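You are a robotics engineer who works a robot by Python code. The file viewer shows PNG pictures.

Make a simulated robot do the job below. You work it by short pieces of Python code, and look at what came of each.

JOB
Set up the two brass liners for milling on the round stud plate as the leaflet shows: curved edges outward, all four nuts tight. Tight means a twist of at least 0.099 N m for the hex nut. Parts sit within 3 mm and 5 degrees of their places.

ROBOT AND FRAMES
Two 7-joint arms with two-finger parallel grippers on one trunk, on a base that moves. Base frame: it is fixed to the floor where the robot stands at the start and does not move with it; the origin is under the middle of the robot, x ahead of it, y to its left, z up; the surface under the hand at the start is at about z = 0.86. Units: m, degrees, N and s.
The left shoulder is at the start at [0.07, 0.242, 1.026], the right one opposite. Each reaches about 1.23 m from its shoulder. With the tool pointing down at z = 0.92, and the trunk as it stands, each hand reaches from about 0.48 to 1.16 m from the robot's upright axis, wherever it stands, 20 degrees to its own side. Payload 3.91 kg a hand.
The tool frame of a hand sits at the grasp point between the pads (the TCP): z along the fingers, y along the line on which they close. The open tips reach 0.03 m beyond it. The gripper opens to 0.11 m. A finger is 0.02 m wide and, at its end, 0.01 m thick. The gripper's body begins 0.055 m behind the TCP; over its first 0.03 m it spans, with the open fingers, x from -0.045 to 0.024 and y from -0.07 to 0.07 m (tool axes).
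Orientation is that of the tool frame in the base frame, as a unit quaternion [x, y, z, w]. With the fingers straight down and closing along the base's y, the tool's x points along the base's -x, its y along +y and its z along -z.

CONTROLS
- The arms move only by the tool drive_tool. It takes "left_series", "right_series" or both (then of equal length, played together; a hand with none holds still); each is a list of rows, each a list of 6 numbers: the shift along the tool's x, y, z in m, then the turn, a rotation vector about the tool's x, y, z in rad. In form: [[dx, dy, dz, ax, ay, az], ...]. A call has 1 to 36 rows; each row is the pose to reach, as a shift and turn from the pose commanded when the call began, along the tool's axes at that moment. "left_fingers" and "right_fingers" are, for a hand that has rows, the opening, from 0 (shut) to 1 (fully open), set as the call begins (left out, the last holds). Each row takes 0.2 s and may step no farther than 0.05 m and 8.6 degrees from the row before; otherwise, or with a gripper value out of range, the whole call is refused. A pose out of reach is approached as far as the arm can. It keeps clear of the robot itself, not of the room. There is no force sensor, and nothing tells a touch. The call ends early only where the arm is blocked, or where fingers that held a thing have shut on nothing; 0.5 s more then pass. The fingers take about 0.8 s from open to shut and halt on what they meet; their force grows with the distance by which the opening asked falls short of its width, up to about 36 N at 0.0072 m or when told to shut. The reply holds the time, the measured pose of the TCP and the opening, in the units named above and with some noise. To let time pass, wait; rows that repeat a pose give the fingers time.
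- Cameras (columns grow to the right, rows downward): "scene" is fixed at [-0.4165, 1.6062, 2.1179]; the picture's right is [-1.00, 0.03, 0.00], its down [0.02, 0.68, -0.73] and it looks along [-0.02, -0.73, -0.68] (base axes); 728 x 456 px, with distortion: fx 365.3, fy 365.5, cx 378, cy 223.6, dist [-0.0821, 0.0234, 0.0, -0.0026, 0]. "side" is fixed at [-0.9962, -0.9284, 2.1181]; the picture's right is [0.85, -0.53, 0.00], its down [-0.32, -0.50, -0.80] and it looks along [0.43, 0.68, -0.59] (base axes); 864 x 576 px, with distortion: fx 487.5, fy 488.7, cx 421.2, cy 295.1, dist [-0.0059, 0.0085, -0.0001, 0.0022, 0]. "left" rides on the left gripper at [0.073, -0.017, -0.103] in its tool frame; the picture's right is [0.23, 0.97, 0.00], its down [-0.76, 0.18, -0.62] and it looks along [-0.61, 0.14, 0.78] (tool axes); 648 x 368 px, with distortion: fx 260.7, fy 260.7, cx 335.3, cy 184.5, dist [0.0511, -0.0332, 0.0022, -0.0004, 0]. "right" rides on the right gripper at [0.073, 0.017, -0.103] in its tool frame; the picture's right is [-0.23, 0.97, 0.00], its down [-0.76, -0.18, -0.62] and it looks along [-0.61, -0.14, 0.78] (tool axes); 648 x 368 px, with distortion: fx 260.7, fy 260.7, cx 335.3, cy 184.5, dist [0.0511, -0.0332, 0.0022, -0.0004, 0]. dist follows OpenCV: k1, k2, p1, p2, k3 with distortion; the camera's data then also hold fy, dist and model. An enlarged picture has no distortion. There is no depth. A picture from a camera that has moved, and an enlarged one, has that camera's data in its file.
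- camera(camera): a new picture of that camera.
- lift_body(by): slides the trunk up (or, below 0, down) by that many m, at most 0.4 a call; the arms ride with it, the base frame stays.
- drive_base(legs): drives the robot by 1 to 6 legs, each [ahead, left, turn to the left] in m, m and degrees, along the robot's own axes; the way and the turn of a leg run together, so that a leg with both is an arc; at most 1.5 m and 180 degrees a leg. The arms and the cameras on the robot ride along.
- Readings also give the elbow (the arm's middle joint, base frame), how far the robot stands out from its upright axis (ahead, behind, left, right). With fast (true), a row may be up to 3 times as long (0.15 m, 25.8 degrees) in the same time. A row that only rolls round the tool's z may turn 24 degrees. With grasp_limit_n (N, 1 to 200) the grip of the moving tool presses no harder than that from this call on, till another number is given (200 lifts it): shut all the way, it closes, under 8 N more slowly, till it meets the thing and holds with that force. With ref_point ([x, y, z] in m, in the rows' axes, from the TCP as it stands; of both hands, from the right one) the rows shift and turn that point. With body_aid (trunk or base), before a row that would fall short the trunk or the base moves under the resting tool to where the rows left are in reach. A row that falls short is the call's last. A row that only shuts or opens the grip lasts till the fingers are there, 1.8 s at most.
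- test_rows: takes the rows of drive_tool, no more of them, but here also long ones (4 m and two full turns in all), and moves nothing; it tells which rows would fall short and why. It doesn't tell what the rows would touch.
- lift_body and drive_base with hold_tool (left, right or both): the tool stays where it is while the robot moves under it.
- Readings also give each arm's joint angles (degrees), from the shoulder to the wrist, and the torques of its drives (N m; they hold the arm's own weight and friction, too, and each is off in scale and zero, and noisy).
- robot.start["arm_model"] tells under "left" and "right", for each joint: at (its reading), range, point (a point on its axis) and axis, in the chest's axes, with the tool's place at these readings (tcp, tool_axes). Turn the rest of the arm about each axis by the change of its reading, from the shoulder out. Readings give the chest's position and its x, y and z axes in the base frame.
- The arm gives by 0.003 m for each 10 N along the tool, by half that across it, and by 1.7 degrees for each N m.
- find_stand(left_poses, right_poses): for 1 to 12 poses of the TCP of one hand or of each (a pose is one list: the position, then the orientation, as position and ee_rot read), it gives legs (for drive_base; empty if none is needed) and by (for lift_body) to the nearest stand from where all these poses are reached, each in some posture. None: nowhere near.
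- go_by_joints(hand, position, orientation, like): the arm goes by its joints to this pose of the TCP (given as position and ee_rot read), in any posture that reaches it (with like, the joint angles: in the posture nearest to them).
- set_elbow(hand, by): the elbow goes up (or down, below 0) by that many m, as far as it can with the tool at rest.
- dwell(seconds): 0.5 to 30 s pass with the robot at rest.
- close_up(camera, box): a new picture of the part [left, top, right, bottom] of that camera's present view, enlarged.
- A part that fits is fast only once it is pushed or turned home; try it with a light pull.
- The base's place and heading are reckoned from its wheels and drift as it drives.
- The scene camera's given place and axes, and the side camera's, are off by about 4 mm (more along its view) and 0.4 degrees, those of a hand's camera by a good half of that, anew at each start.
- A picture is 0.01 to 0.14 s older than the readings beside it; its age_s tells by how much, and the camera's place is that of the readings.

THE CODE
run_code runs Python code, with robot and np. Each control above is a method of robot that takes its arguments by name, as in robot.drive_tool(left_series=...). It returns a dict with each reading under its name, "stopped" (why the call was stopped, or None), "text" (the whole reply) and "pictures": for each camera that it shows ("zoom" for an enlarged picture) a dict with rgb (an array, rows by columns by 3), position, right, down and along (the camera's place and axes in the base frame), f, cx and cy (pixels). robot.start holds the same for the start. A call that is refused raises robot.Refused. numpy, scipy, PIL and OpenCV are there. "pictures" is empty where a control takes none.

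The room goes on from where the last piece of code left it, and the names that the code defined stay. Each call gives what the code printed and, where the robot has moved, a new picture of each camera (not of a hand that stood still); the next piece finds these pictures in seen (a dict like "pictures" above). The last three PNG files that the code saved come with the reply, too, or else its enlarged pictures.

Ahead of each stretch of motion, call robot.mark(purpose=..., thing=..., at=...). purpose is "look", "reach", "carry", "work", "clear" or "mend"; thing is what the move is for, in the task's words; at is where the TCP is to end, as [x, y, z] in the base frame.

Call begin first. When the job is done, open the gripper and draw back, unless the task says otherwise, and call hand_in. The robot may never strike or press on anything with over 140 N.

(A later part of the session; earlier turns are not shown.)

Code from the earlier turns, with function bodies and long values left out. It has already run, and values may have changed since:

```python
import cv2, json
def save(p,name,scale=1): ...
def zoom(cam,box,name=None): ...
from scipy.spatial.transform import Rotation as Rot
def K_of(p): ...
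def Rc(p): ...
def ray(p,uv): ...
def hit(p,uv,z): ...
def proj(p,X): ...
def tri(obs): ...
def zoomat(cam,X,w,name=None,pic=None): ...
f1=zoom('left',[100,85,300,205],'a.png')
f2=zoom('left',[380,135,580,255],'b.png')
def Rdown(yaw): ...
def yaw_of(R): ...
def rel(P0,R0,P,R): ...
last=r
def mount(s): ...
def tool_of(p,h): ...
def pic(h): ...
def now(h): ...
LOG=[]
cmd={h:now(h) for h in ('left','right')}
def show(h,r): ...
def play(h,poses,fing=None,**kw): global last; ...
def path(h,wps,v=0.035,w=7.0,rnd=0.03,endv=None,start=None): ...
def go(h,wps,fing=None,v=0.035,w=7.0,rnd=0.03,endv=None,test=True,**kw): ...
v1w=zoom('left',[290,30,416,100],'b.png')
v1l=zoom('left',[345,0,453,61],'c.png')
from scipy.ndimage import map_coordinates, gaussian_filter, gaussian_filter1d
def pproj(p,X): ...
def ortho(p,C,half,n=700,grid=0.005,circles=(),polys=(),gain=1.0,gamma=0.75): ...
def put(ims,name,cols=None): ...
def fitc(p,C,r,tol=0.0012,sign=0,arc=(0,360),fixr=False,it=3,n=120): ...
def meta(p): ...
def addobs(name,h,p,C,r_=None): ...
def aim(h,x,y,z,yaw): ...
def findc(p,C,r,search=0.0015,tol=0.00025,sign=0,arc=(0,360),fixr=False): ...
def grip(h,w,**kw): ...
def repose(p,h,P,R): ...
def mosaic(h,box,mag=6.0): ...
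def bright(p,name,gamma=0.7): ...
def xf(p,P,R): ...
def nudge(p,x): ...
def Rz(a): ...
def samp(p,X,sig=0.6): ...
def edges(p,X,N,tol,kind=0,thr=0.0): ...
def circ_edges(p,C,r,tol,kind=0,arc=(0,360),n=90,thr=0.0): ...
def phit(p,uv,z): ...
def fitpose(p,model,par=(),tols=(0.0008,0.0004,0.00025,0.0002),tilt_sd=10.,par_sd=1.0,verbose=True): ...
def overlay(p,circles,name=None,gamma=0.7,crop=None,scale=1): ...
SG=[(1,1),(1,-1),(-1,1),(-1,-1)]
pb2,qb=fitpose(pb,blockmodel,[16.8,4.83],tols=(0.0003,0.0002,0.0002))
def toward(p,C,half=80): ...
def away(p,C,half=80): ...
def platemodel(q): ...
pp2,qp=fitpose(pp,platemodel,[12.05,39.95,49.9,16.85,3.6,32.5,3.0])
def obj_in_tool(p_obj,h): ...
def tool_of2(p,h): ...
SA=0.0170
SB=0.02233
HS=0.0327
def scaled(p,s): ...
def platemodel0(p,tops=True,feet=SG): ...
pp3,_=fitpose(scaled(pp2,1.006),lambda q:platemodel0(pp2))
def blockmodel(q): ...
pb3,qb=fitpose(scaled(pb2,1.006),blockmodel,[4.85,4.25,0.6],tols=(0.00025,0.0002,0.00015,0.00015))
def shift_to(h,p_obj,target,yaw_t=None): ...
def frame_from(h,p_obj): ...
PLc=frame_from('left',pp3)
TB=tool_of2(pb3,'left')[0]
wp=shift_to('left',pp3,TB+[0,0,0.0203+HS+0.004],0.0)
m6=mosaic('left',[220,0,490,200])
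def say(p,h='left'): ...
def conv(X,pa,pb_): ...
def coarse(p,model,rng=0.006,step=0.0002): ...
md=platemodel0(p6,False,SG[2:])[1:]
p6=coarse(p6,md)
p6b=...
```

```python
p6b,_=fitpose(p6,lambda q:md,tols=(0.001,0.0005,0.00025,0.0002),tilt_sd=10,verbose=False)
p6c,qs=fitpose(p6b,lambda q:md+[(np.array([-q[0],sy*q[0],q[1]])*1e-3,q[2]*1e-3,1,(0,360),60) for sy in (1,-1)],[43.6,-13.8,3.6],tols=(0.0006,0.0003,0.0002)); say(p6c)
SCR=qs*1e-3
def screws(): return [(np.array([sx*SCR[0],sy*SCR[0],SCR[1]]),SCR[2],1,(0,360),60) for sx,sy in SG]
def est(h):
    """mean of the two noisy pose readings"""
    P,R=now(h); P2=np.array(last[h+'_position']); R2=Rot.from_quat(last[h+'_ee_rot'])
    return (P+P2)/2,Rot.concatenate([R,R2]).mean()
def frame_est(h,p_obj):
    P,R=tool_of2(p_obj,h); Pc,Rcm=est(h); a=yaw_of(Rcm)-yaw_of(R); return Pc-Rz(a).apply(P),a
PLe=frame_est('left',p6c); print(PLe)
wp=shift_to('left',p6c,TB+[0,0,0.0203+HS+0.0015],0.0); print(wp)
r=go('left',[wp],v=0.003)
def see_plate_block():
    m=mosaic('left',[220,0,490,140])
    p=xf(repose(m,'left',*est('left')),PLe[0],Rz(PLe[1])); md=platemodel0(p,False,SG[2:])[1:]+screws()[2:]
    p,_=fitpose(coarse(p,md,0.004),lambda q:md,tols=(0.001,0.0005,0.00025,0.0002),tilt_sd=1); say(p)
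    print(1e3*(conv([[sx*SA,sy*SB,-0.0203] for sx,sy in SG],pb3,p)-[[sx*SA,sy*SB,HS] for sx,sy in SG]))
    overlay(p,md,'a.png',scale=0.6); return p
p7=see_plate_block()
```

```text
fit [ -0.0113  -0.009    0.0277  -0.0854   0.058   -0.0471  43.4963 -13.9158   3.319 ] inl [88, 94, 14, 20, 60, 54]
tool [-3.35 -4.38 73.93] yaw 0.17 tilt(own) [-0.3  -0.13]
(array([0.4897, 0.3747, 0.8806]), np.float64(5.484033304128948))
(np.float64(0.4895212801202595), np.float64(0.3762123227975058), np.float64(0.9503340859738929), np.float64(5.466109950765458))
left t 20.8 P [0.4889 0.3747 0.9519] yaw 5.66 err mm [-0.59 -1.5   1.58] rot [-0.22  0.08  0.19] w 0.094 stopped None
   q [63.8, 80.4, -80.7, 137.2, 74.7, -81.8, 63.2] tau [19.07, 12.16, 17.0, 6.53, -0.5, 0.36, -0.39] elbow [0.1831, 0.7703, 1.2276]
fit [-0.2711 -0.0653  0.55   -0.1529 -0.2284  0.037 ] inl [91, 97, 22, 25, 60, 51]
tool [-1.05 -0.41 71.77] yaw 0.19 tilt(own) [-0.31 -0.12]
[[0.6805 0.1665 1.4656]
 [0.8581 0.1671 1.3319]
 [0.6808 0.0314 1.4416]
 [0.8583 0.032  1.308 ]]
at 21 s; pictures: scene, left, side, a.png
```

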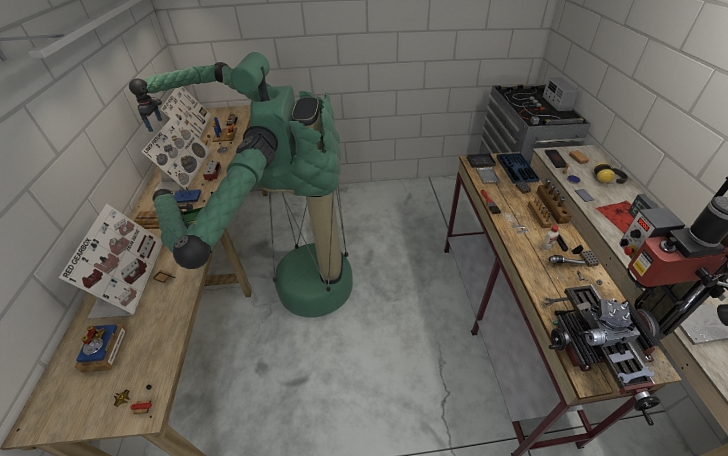

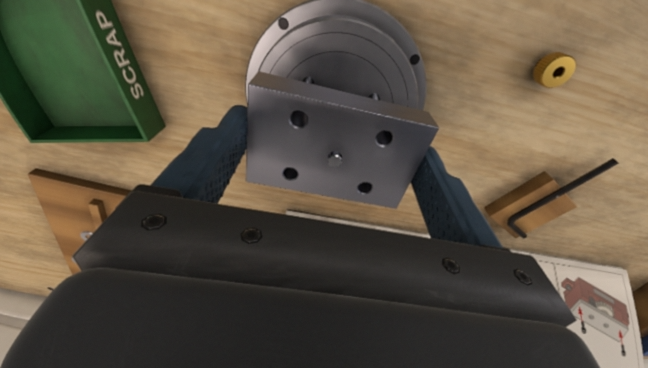

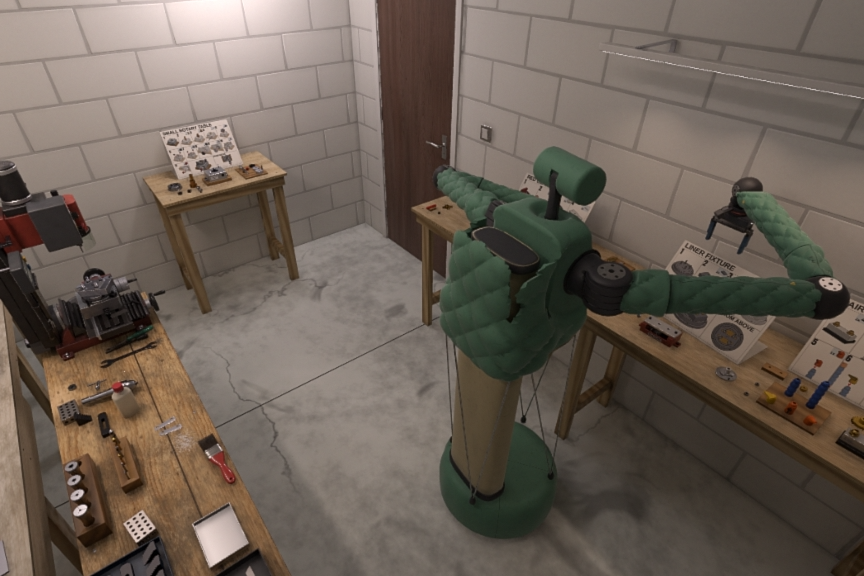

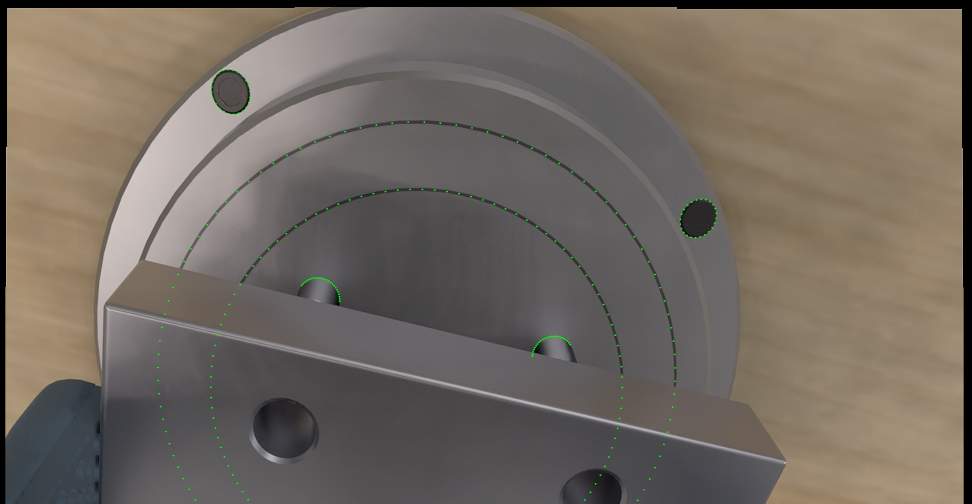

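```python
wp=shift_to('left',p7,TB+[0.0001,-0.0001,0.0203+HS-0.005],0.1)
r=go('left',[(wp[0],wp[1],wp[2]+0.0055,wp[3]),wp],v=0.002,rnd=0.001)
p8=see_plate_block()
```

```text
left t 22.1 P [0.4898 0.376  0.9475] yaw 5.40 err mm [ 0.88 -0.06  3.5 ] rot [-0.27 -0.05  0.02] w 0.094 stopped None
   q [63.3, 80.6, -80.9, 137.0, 74.1, -81.1, 62.8] tau [16.76, 13.33, 13.99, 3.8, -0.87, -0.28, -0.45] elbow [0.1836, 0.7687, 1.2268]
fit [-0.217   0.105   0.5894 -0.2007 -0.3499  0.0263] inl [84, 93, 14, 18, 60, 51]
tool [-1.43  0.36 67.52] yaw -0.01 tilt(own) [-0.51 -0.3 ]
[[ 0.4959  0.7521 -2.7979]
 [ 0.5195  0.7521 -2.7825]
 [ 0.4962  0.7341 -2.9275]
 [ 0.5198  0.7341 -2.9121]]
at 22 s; pictures: scene, left, side, a.png
```

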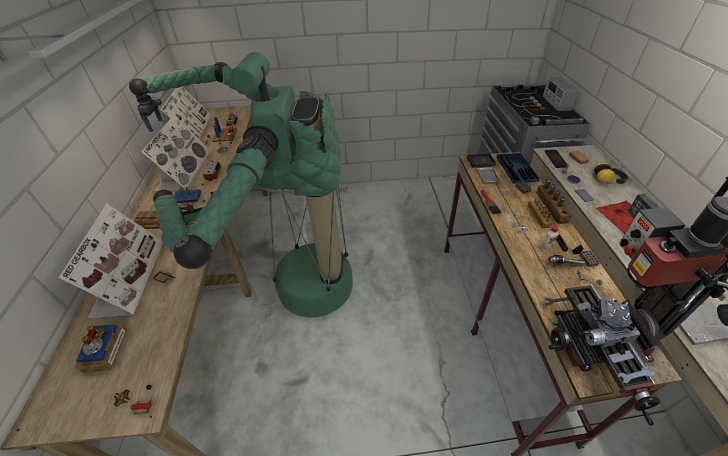

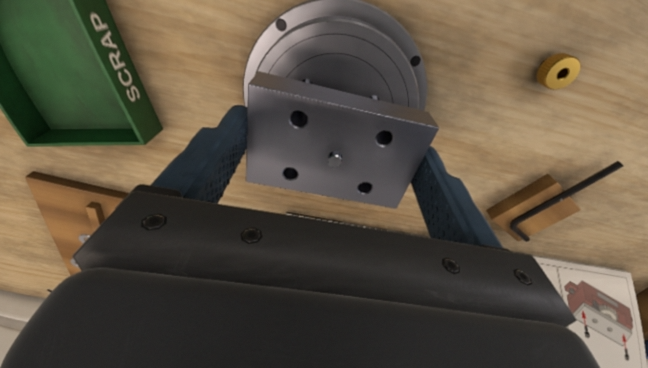

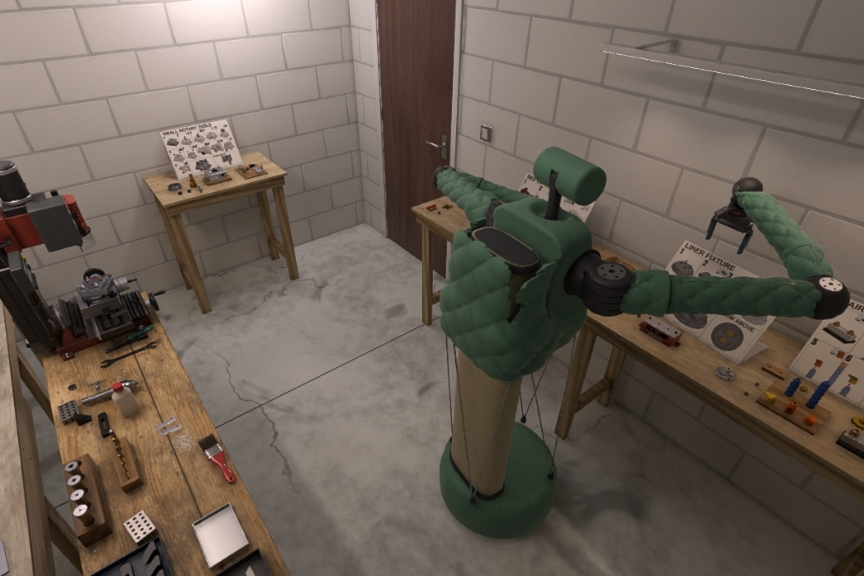

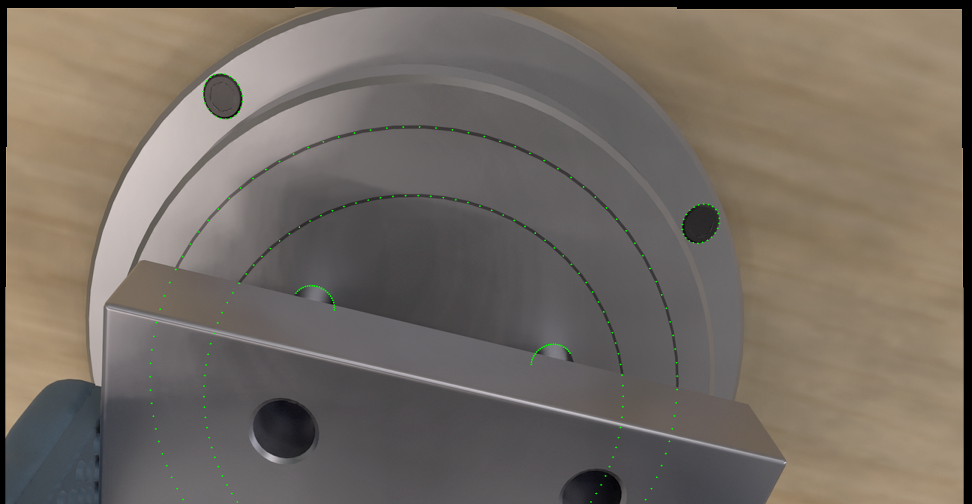

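```python
def reblock():
    m=mosaic('left',[270,100,410,205]); q=dict(pb3); q.update(rgb=m['rgb'],f=m['f'],cx=m['cx'],cy=m['cy'])
    q,_=fitpose(coarse(q,blockmodel(qb),0.002,0.0001),lambda _:blockmodel(qb),tols=(0.00025,0.0002,0.00015)); say(q); return q
pb8=reblock()
print(1e3*(conv([[sx*SA,sy*SB,-0.0203] for sx,sy in SG],pb8,p8)-[[sx*SA,sy*SB,HS] for sx,sy in SG]))
def step(h,d,dyaw=0,a=None):
    P,R=cmd[h]; return tuple(P+Rz(PLe[1] if a is None else a).apply(np.array(d)*1e-3))+(yaw_of(R)+dyaw,)
r=go('left',[step('left',[-0.7,-1.0,0.3])],v=0.001)
p9=see_plate_block()
```

```text
fit [-0.03   -0.0002  0.0295 -0.0506  0.0482 -0.013 ] inl [85, 90, 86, 81, 60, 60, 60, 60]
tool [-1.81 -0.38 17.41] yaw -0.05 tilt(own) [-0.54 -0.03]
[[ 0.5379  0.7741 -2.7933]
 [ 0.5718  0.7742 -2.8173]
 [ 0.5383  0.7484 -2.9514]
 [ 0.5721  0.7484 -2.9754]]
left t 22.9 P [0.4881 0.3746 0.9452] yaw 5.39 err mm [-0.22 -0.38  0.91] rot [0.03 0.12 0.02] w 0.094 stopped None
   q [63.2, 80.4, -80.9, 137.2, 73.8, -81.4, 63.2] tau [18.53, 12.8, 16.39, 5.83, -0.56, 0.24, -0.39] elbow [0.1866, 0.7705, 1.2254]
fit [-0.2387 -0.0456  1.0414 -0.2002 -0.3233  0.0068] inl [83, 91, 10, 5, 58, 54]
tool [-2.15 -0.17 65.73] yaw -0.03 tilt(own) [-0.18 -0.21]
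[[-0.2798  0.4299 -4.4919]
 [-0.2726  0.4306 -4.7314]
 [-0.2797  0.4248 -4.5687]
 [-0.2725  0.4254 -4.8082]]
at 23 s; pictures: scene, side, a.png
```

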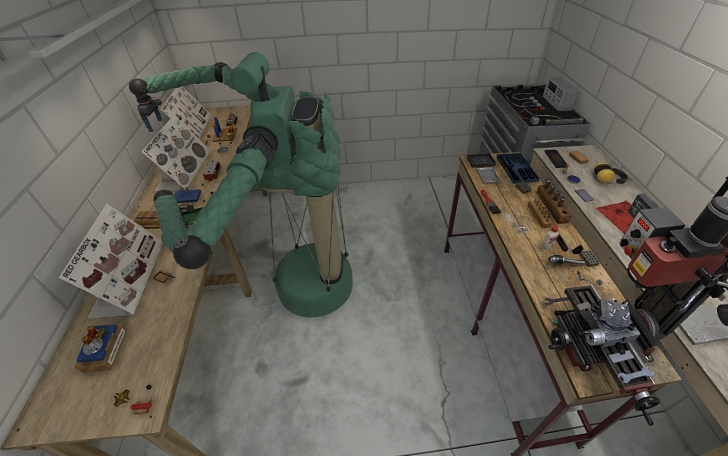

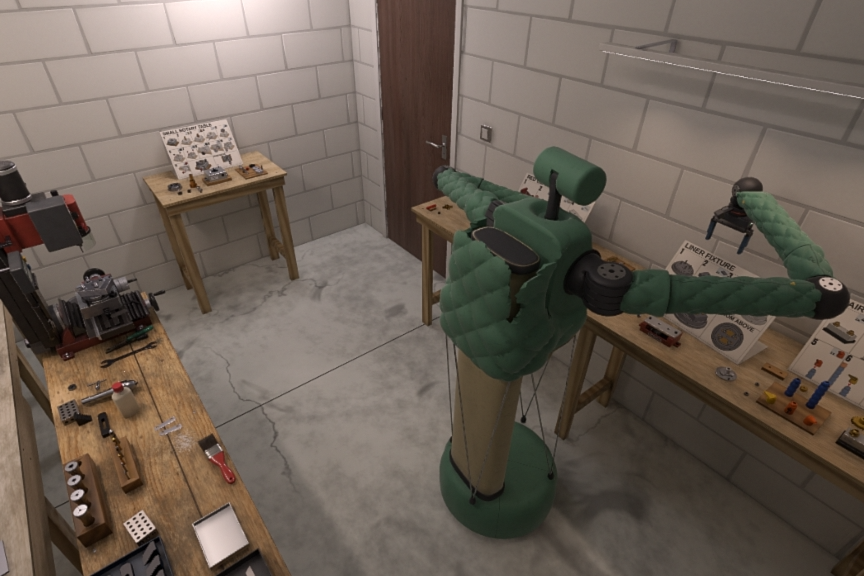

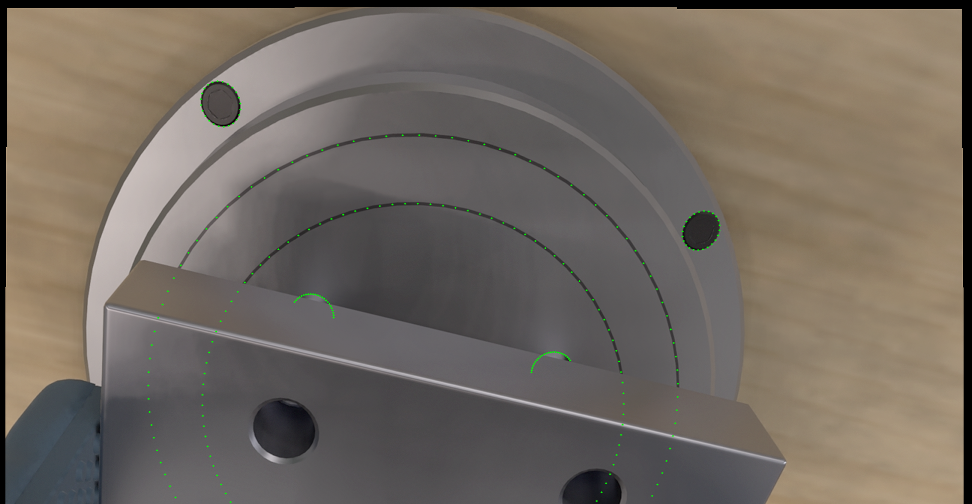

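```python
r=go('left',[step('left',[0.1,-0.4,-12])],v=0.003)
e=est('left')[0]-cmd['left'][0]
if e[2]<0.004:
    r=go('left',[step('left',[0,0,-16])],v=0.003,endv=0.002)
m10=mosaic('left',[200,20,500,215]); bright(m10,'b.png')
p10=see_plate_block()
```

```text
left t 24.2 P [0.4867 0.3744 0.9338] yaw 5.38 err mm [-1.72 -0.21  1.58] rot [-0.03  0.04  0.01] w 0.094 stopped None
   q [62.2, 80.0, -81.5, 136.7, 72.5, -80.6, 63.3] tau [18.61, 13.86, 16.88, 6.27, -0.45, 0.3, -0.39] elbow [0.1881, 0.7694, 1.2217]
left t 25.7 P [0.4877 0.3753 0.9197] yaw 5.40 err mm [-0.68  0.67  3.44] rot [-0.05 -0.09  0.02] w 0.094 stopped None
   q [60.9, 79.7, -82.1, 136.2, 70.8, -79.4, 63.5] tau [16.79, 15.17, 14.53, 8.73, 0.27, -0.08, -0.33] elbow [0.1902, 0.7695, 1.2141]
fit [-0.1273 -0.0022  0.2098 -0.0648 -0.392  -0.0034] inl [64, 80, 6, 12, 60, 56]
tool [-2.38 -0.26 38.75] yaw -0.04 tilt(own) [-0.04 -0.44]
[[ -0.3535   0.4217 -31.3318]
 [ -0.351    0.4231 -31.6802]
 [ -0.3528   0.4216 -31.5453]
 [ -0.3504   0.4229 -31.8938]]
at 26 s; pictures: scene, left, side, b.png, a.png
```

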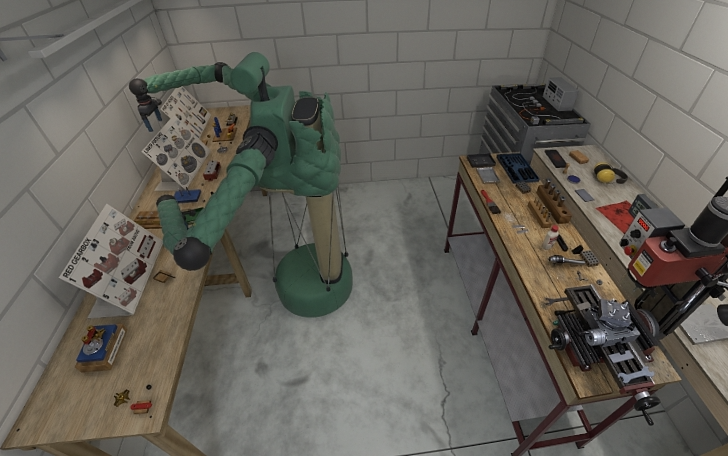

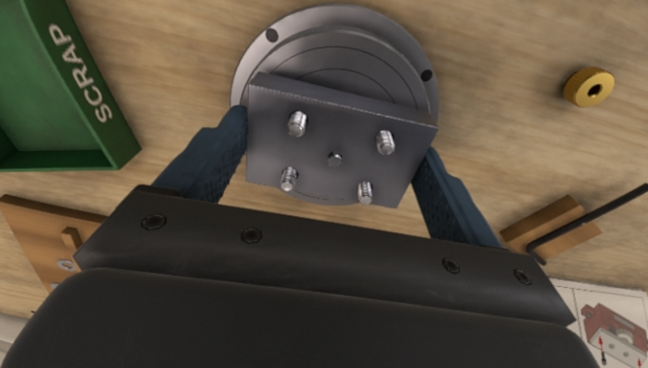

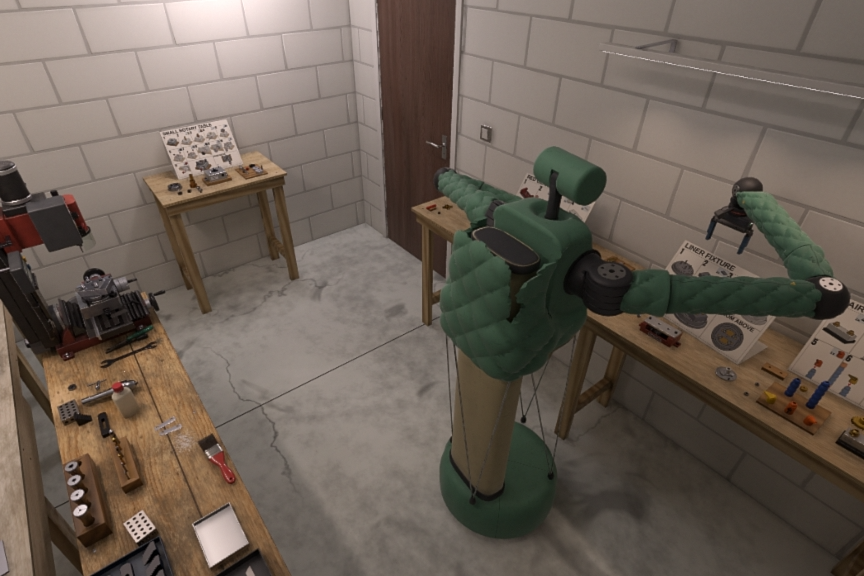

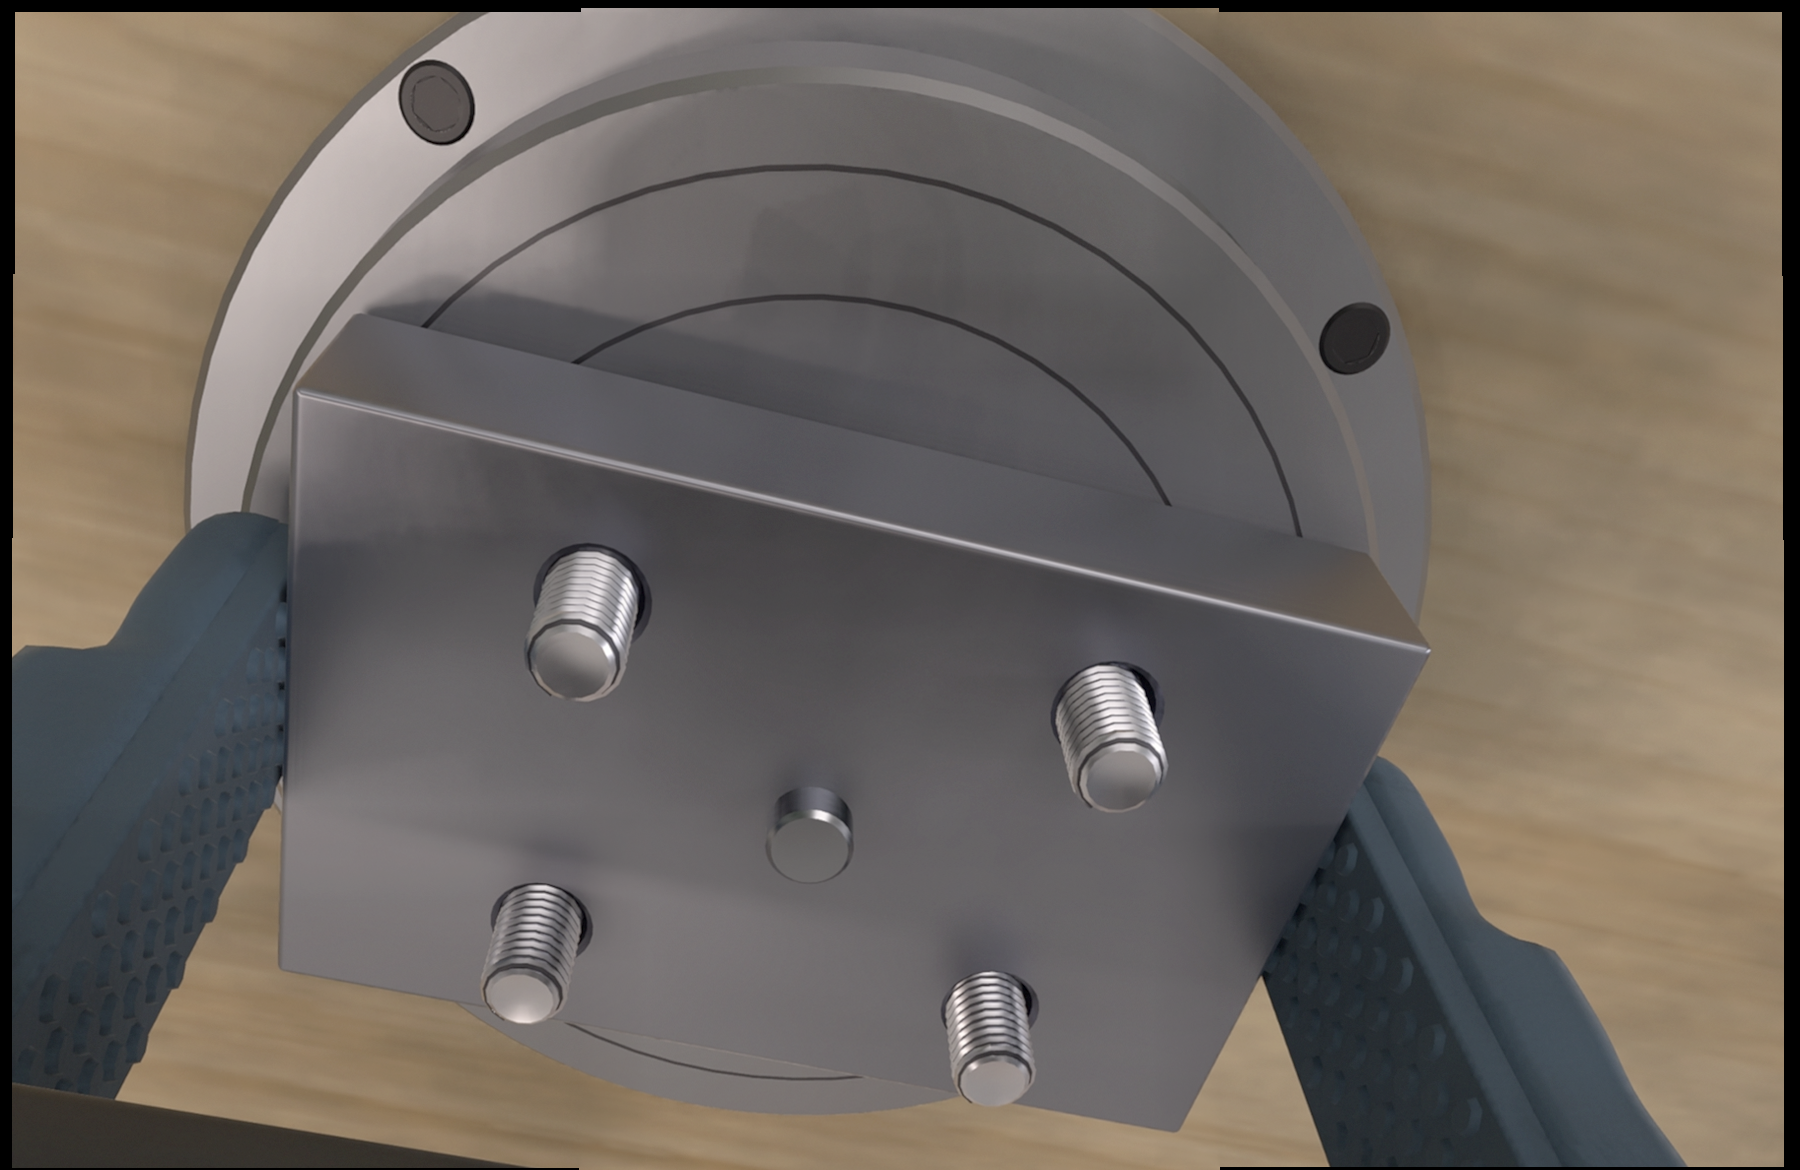

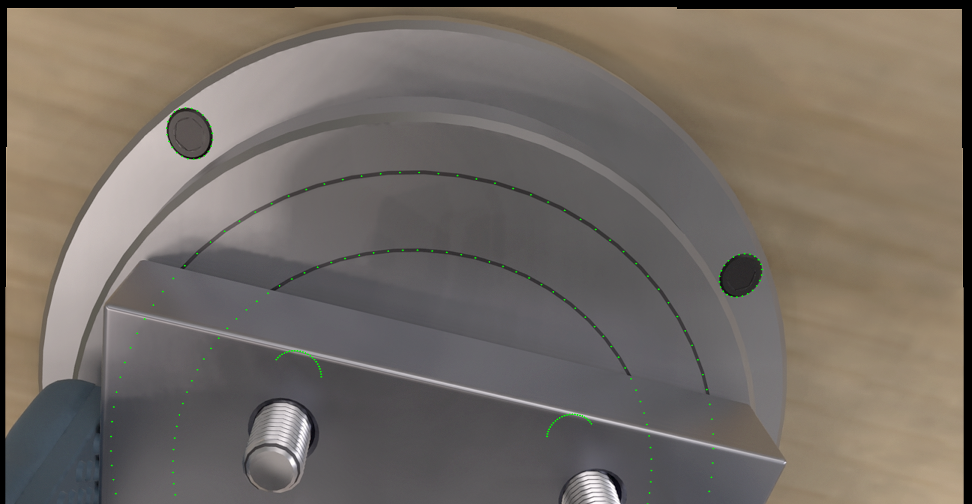

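```python
r=go('left',[step('left',[0.5,-0.8,-0.8])],v=0.002)
p11=see_plate_block()
robot.mark(purpose='clear',thing='spacer block',at=[0.49,0.374,0.975])
r=grip('left',0.104)
m12=mosaic('left',[200,0,500,215])
p12=xf(repose(m12,'left',*est('left')),PLe[0],Rz(PLe[1])); md=platemodel0(p12,False,[])[1:]+screws()[2:]
p12,_=fitpose(coarse(p12,md,0.004),lambda q:md,tols=(0.001,0.0005,0.00025,0.0002),tilt_sd=1); say(p12)
overlay(p12,md+[([sx*SA,sy*SB,HS],0.0028) for sx,sy in SG],'a.png')
```

```text
left t 26.2 P [0.4884 0.3738 0.917 ] yaw 5.36 err mm [-0.57 -0.07  1.58] rot [ 0.09  0.09 -0.02] w 0.094 stopped None
   q [60.8, 79.5, -82.1, 136.1, 70.8, -79.5, 63.5] tau [18.38, 13.97, 15.41, 8.68, 0.39, 0.2, -0.28] elbow [0.1891, 0.7678, 1.2164]
fit [-0.1299 -0.0192  0.3136 -0.1434 -0.4159  0.0576] inl [60, 77, 0, 8, 60, 56]
tool [-2.32 -0.74 37.73] yaw 0.00 tilt(own) [-0.03 -0.32]
[[ -0.3872  -0.0347 -32.3963]
 [ -0.3522  -0.0333 -32.7488]
 [ -0.3868  -0.0602 -32.5404]
 [ -0.3519  -0.0588 -32.8928]]
left t 26.7 P [0.4874 0.3745 0.9177] yaw 5.39 err mm [-1.58  0.6   2.26] rot [-0.12  0.03  0.02] w 0.1039 stopped None
   q [60.8, 79.5, -82.1, 136.0, 70.9, -79.3, 63.4] tau [18.67, 12.91, 15.42, 7.04, -0.56, 0.39, -0.39] elbow [0.1891, 0.7678, 1.2164]
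fit [-0.1965  0.0949  0.0658 -0.214  -0.1718 -0.0095] inl [63, 114, 60, 56]
tool [-2.48 -0.82 36.98] yaw -0.05 tilt(own) [-0.27 -0.04]
at 27 s; pictures: scene, left, side, a.png
```

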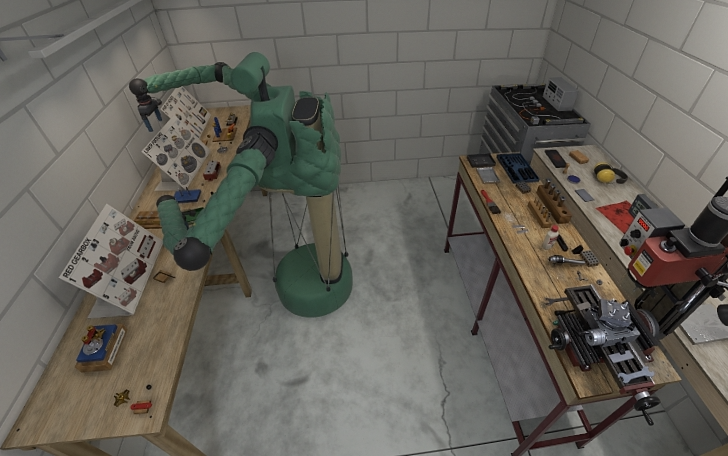

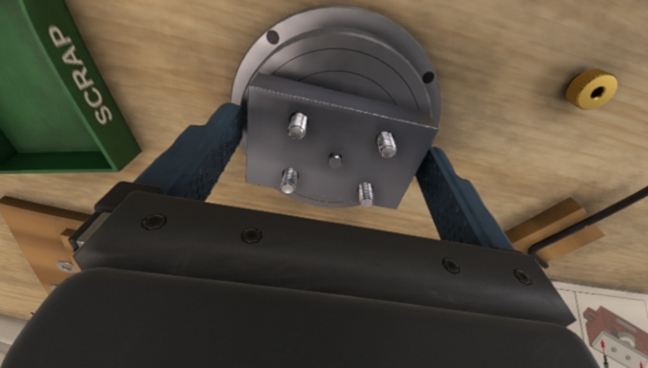

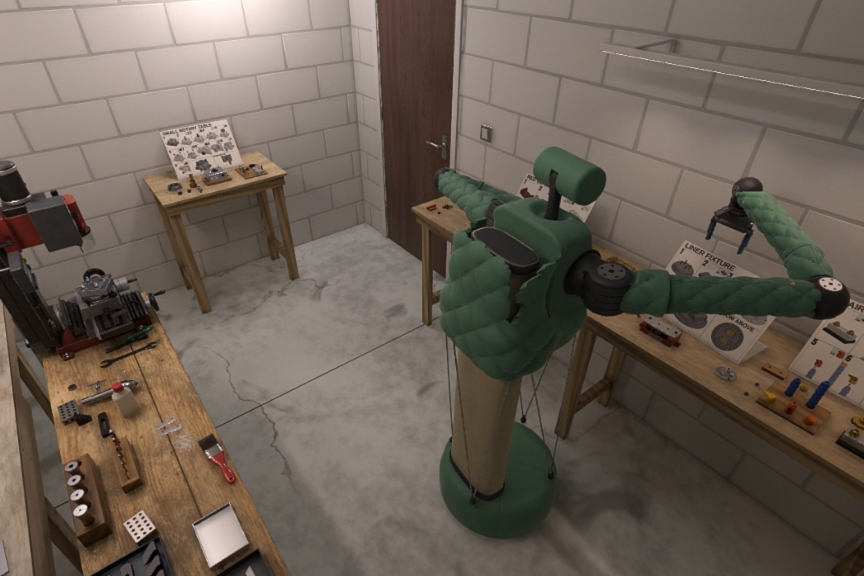

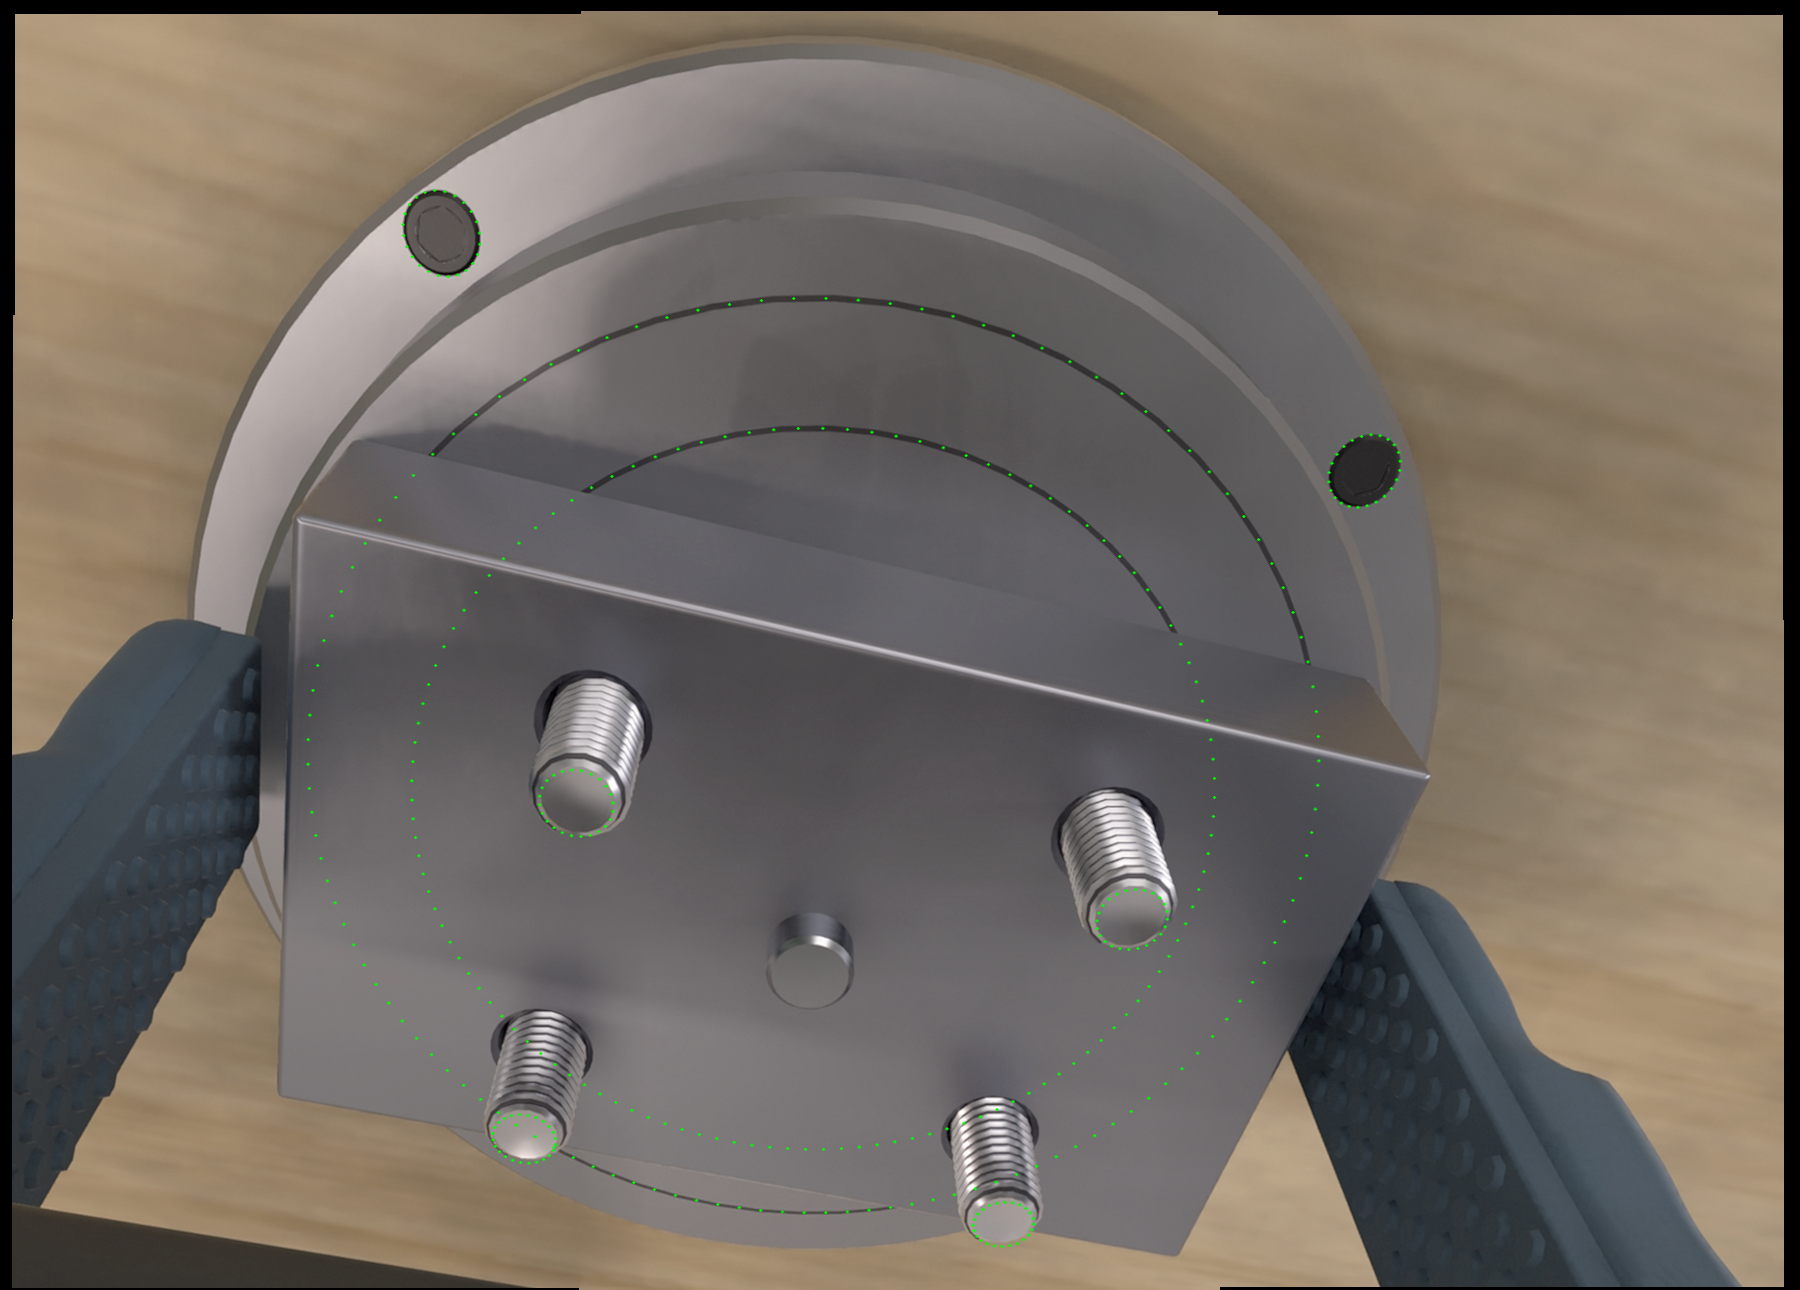

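```python
I3=Rot.identity()
def intool(p,h='left'): return repose(p,h,np.zeros(3),I3)
def fingercorner(pa,ua,pb_,ub,w,h='left'):
    A=intool(pa,h);B=intool(pb_,h); A['position']=A['position']+[0,w/2,0]; B['position']=B['position']-[0,w/2,0]
    X,res=tri([(A,ua),(B,ub)]); return X*1e3,res
print(fingercorner(f1,(434,60),f2,(181,37),0.1102),fingercorner(f1,(434,160),f2,(138,117),0.1102))
def tops(p,q=(31.55,3.42,32.4,2.8)):
    m=[]
    for sx,sy in SG:
        C=np.array([sx*SA,sy*SB,0]); m.append((C+[0,0,q[0]*1e-3],q[1]*1e-3,'line',toward(p,C,100),40)); m.append((C+[0,0,q[2]*1e-3],q[3]*1e-3,0,(0,360),40))
    return m
md=platemodel0(p12,False,[])[1:]+screws()[2:]
p12b,qt=fitpose(p12,lambda q:md+tops(p12,q),(31.55,3.42,32.4,2.8),tols=(0.0003,0.0002,0.00015),tilt_sd=1); say(p12b)
overlay(p12b,tops(p12,qt),'a.png',crop=(450,650,1250,1280),scale=1.5)
print(hit(v1l,[(194,23),(462,125),(92,38),(515,207)],0.877))
print(hit(v1w,[(82,116),(290,290),(338,105),(545,180)],0.868))
robot.mark(purpose='clear',thing='spacer block',at=[0.49,0.374,0.985])
P=cmd['left'][0]
poses=path('left',[(P[0],P[1],0.995,5.4),(0.61,0.285,0.995,-52),(0.693,0.238,0.945,-89)],rnd=0.03)
print(len(poses))
robot.mark(purpose='reach',thing='first brass liner',at=[0.693,0.232,0.905])
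r=play('left',poses)
```

```text
(array([10.5807,  0.5571, 29.4286]), array([0., 0.])) (array([-8.553 ,  0.5841, 29.5247]), array([0.0001, 0.0001]))
fit [-0.0049 -0.      0.0023  0.0073 -0.0044  0.0223 31.4982  3.3928 32.0624  2.8001] inl [63, 115, 60, 58, 36, 29, 25, 31, 40, 37, 38, 36]
tool [-2.49 -0.82 36.98] yaw -0.02 tilt(own) [-0.26 -0.04]
[[0.7635 0.2322 0.877 ]
 [0.8084 0.2325 0.877 ]
 [0.7496 0.2259 0.877 ]
 [0.822  0.2251 0.877 ]]
[[0.7106 0.1727 0.868 ]
 [0.7615 0.1527 0.868 ]
 [0.7589 0.19   0.868 ]
 [0.8045 0.1896 0.868 ]]
18
left t 31.4 P [0.6901 0.2404 0.9461] yaw -89.00 err mm [-2.9   2.42  1.07] rot [-0.27 -0.07 -0.  ] w 0.1039 stopped None
   q [72.0, 53.7, -83.0, 114.8, 76.7, -87.2, -28.2] tau [36.48, 4.18, 19.35, 5.9, -0.42, 0.42, -0.43] elbow [0.4046, 0.6568, 1.1724]
at 31 s; pictures: scene, left, side, a.png
```

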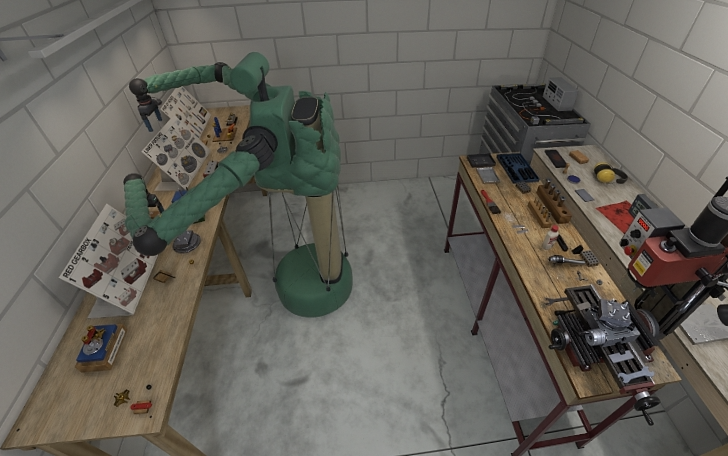

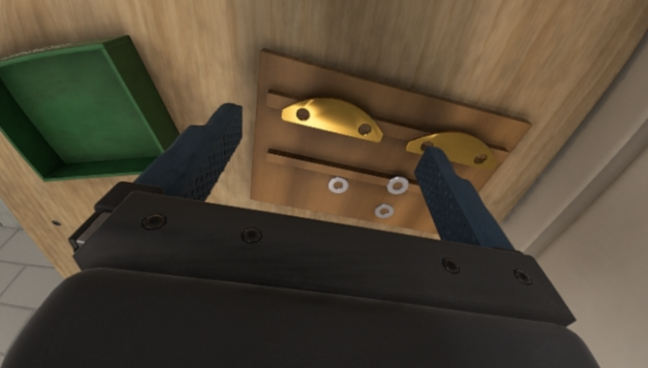

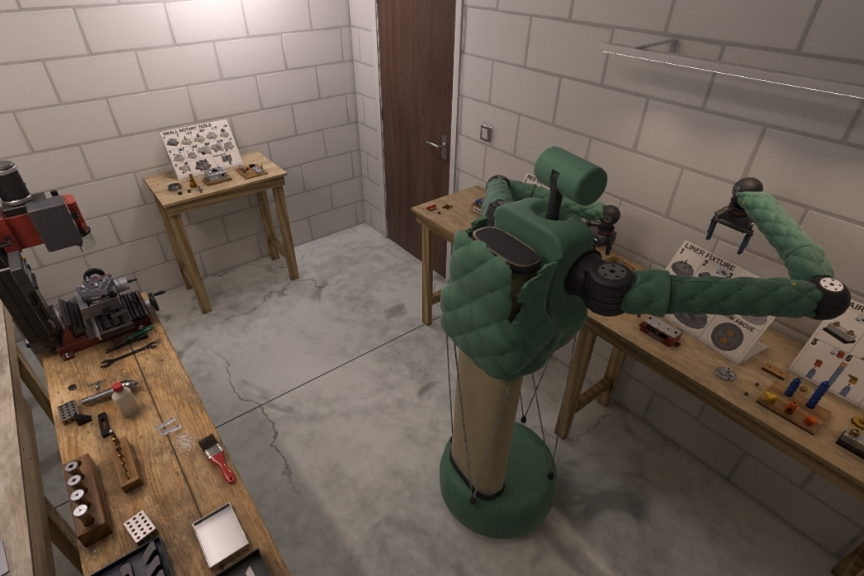

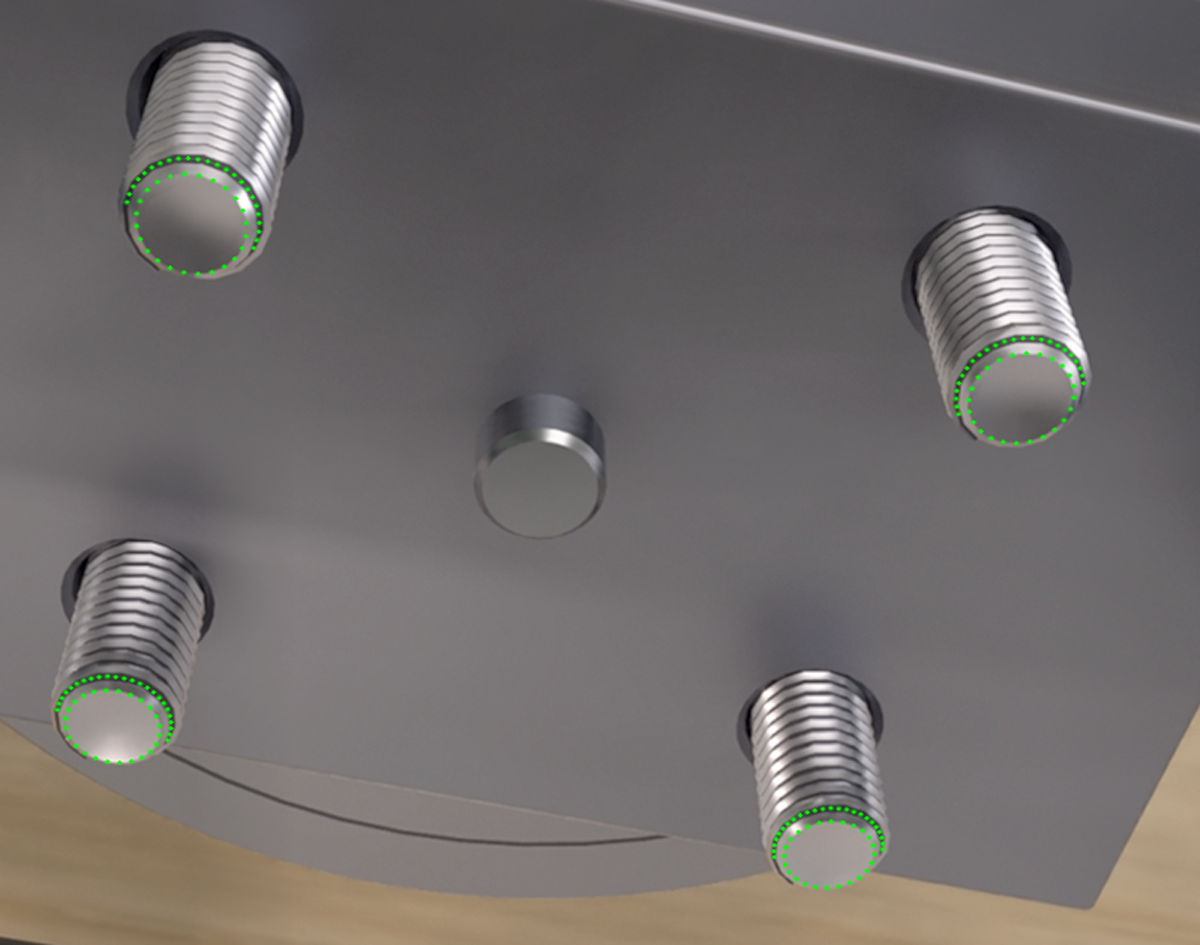

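```python
HS=0.03206; QT=tuple(qt)
m13=mosaic('left',[245,45,535,230]); p13=repose(m13,'left',*est('left')); bright(m13,'a.png')
hh=hit(repose(seen['left'],'left',*est('left')),[(303,115),(364,129)],0.877); print(hh,np.linalg.norm(hh[0]-hh[1]))
cs=[findc(p13,C,0.005,0.0015) for C in hh]; print(cs,np.linalg.norm(cs[0][0]-cs[1][0]))
put(ortho(p13,hh.mean(0),0.06,1100,0.005,[(c_[0][0],c_[0][1],c_[1]) for c_ in cs]),'b.png')
```

```text
[[0.6694 0.2339 0.877 ]
 [0.7138 0.2342 0.877 ]] 0.04435180070856344
[(array([0.6693, 0.2341, 0.877 ]), np.float64(0.004872328068487129), np.float64(1.0)), (array([0.7144, 0.2339, 0.877 ]), np.float64(0.004894140907512153), np.float64(1.0))] 0.04506428873773053
at 31 s; pictures: a.png, b.png
```

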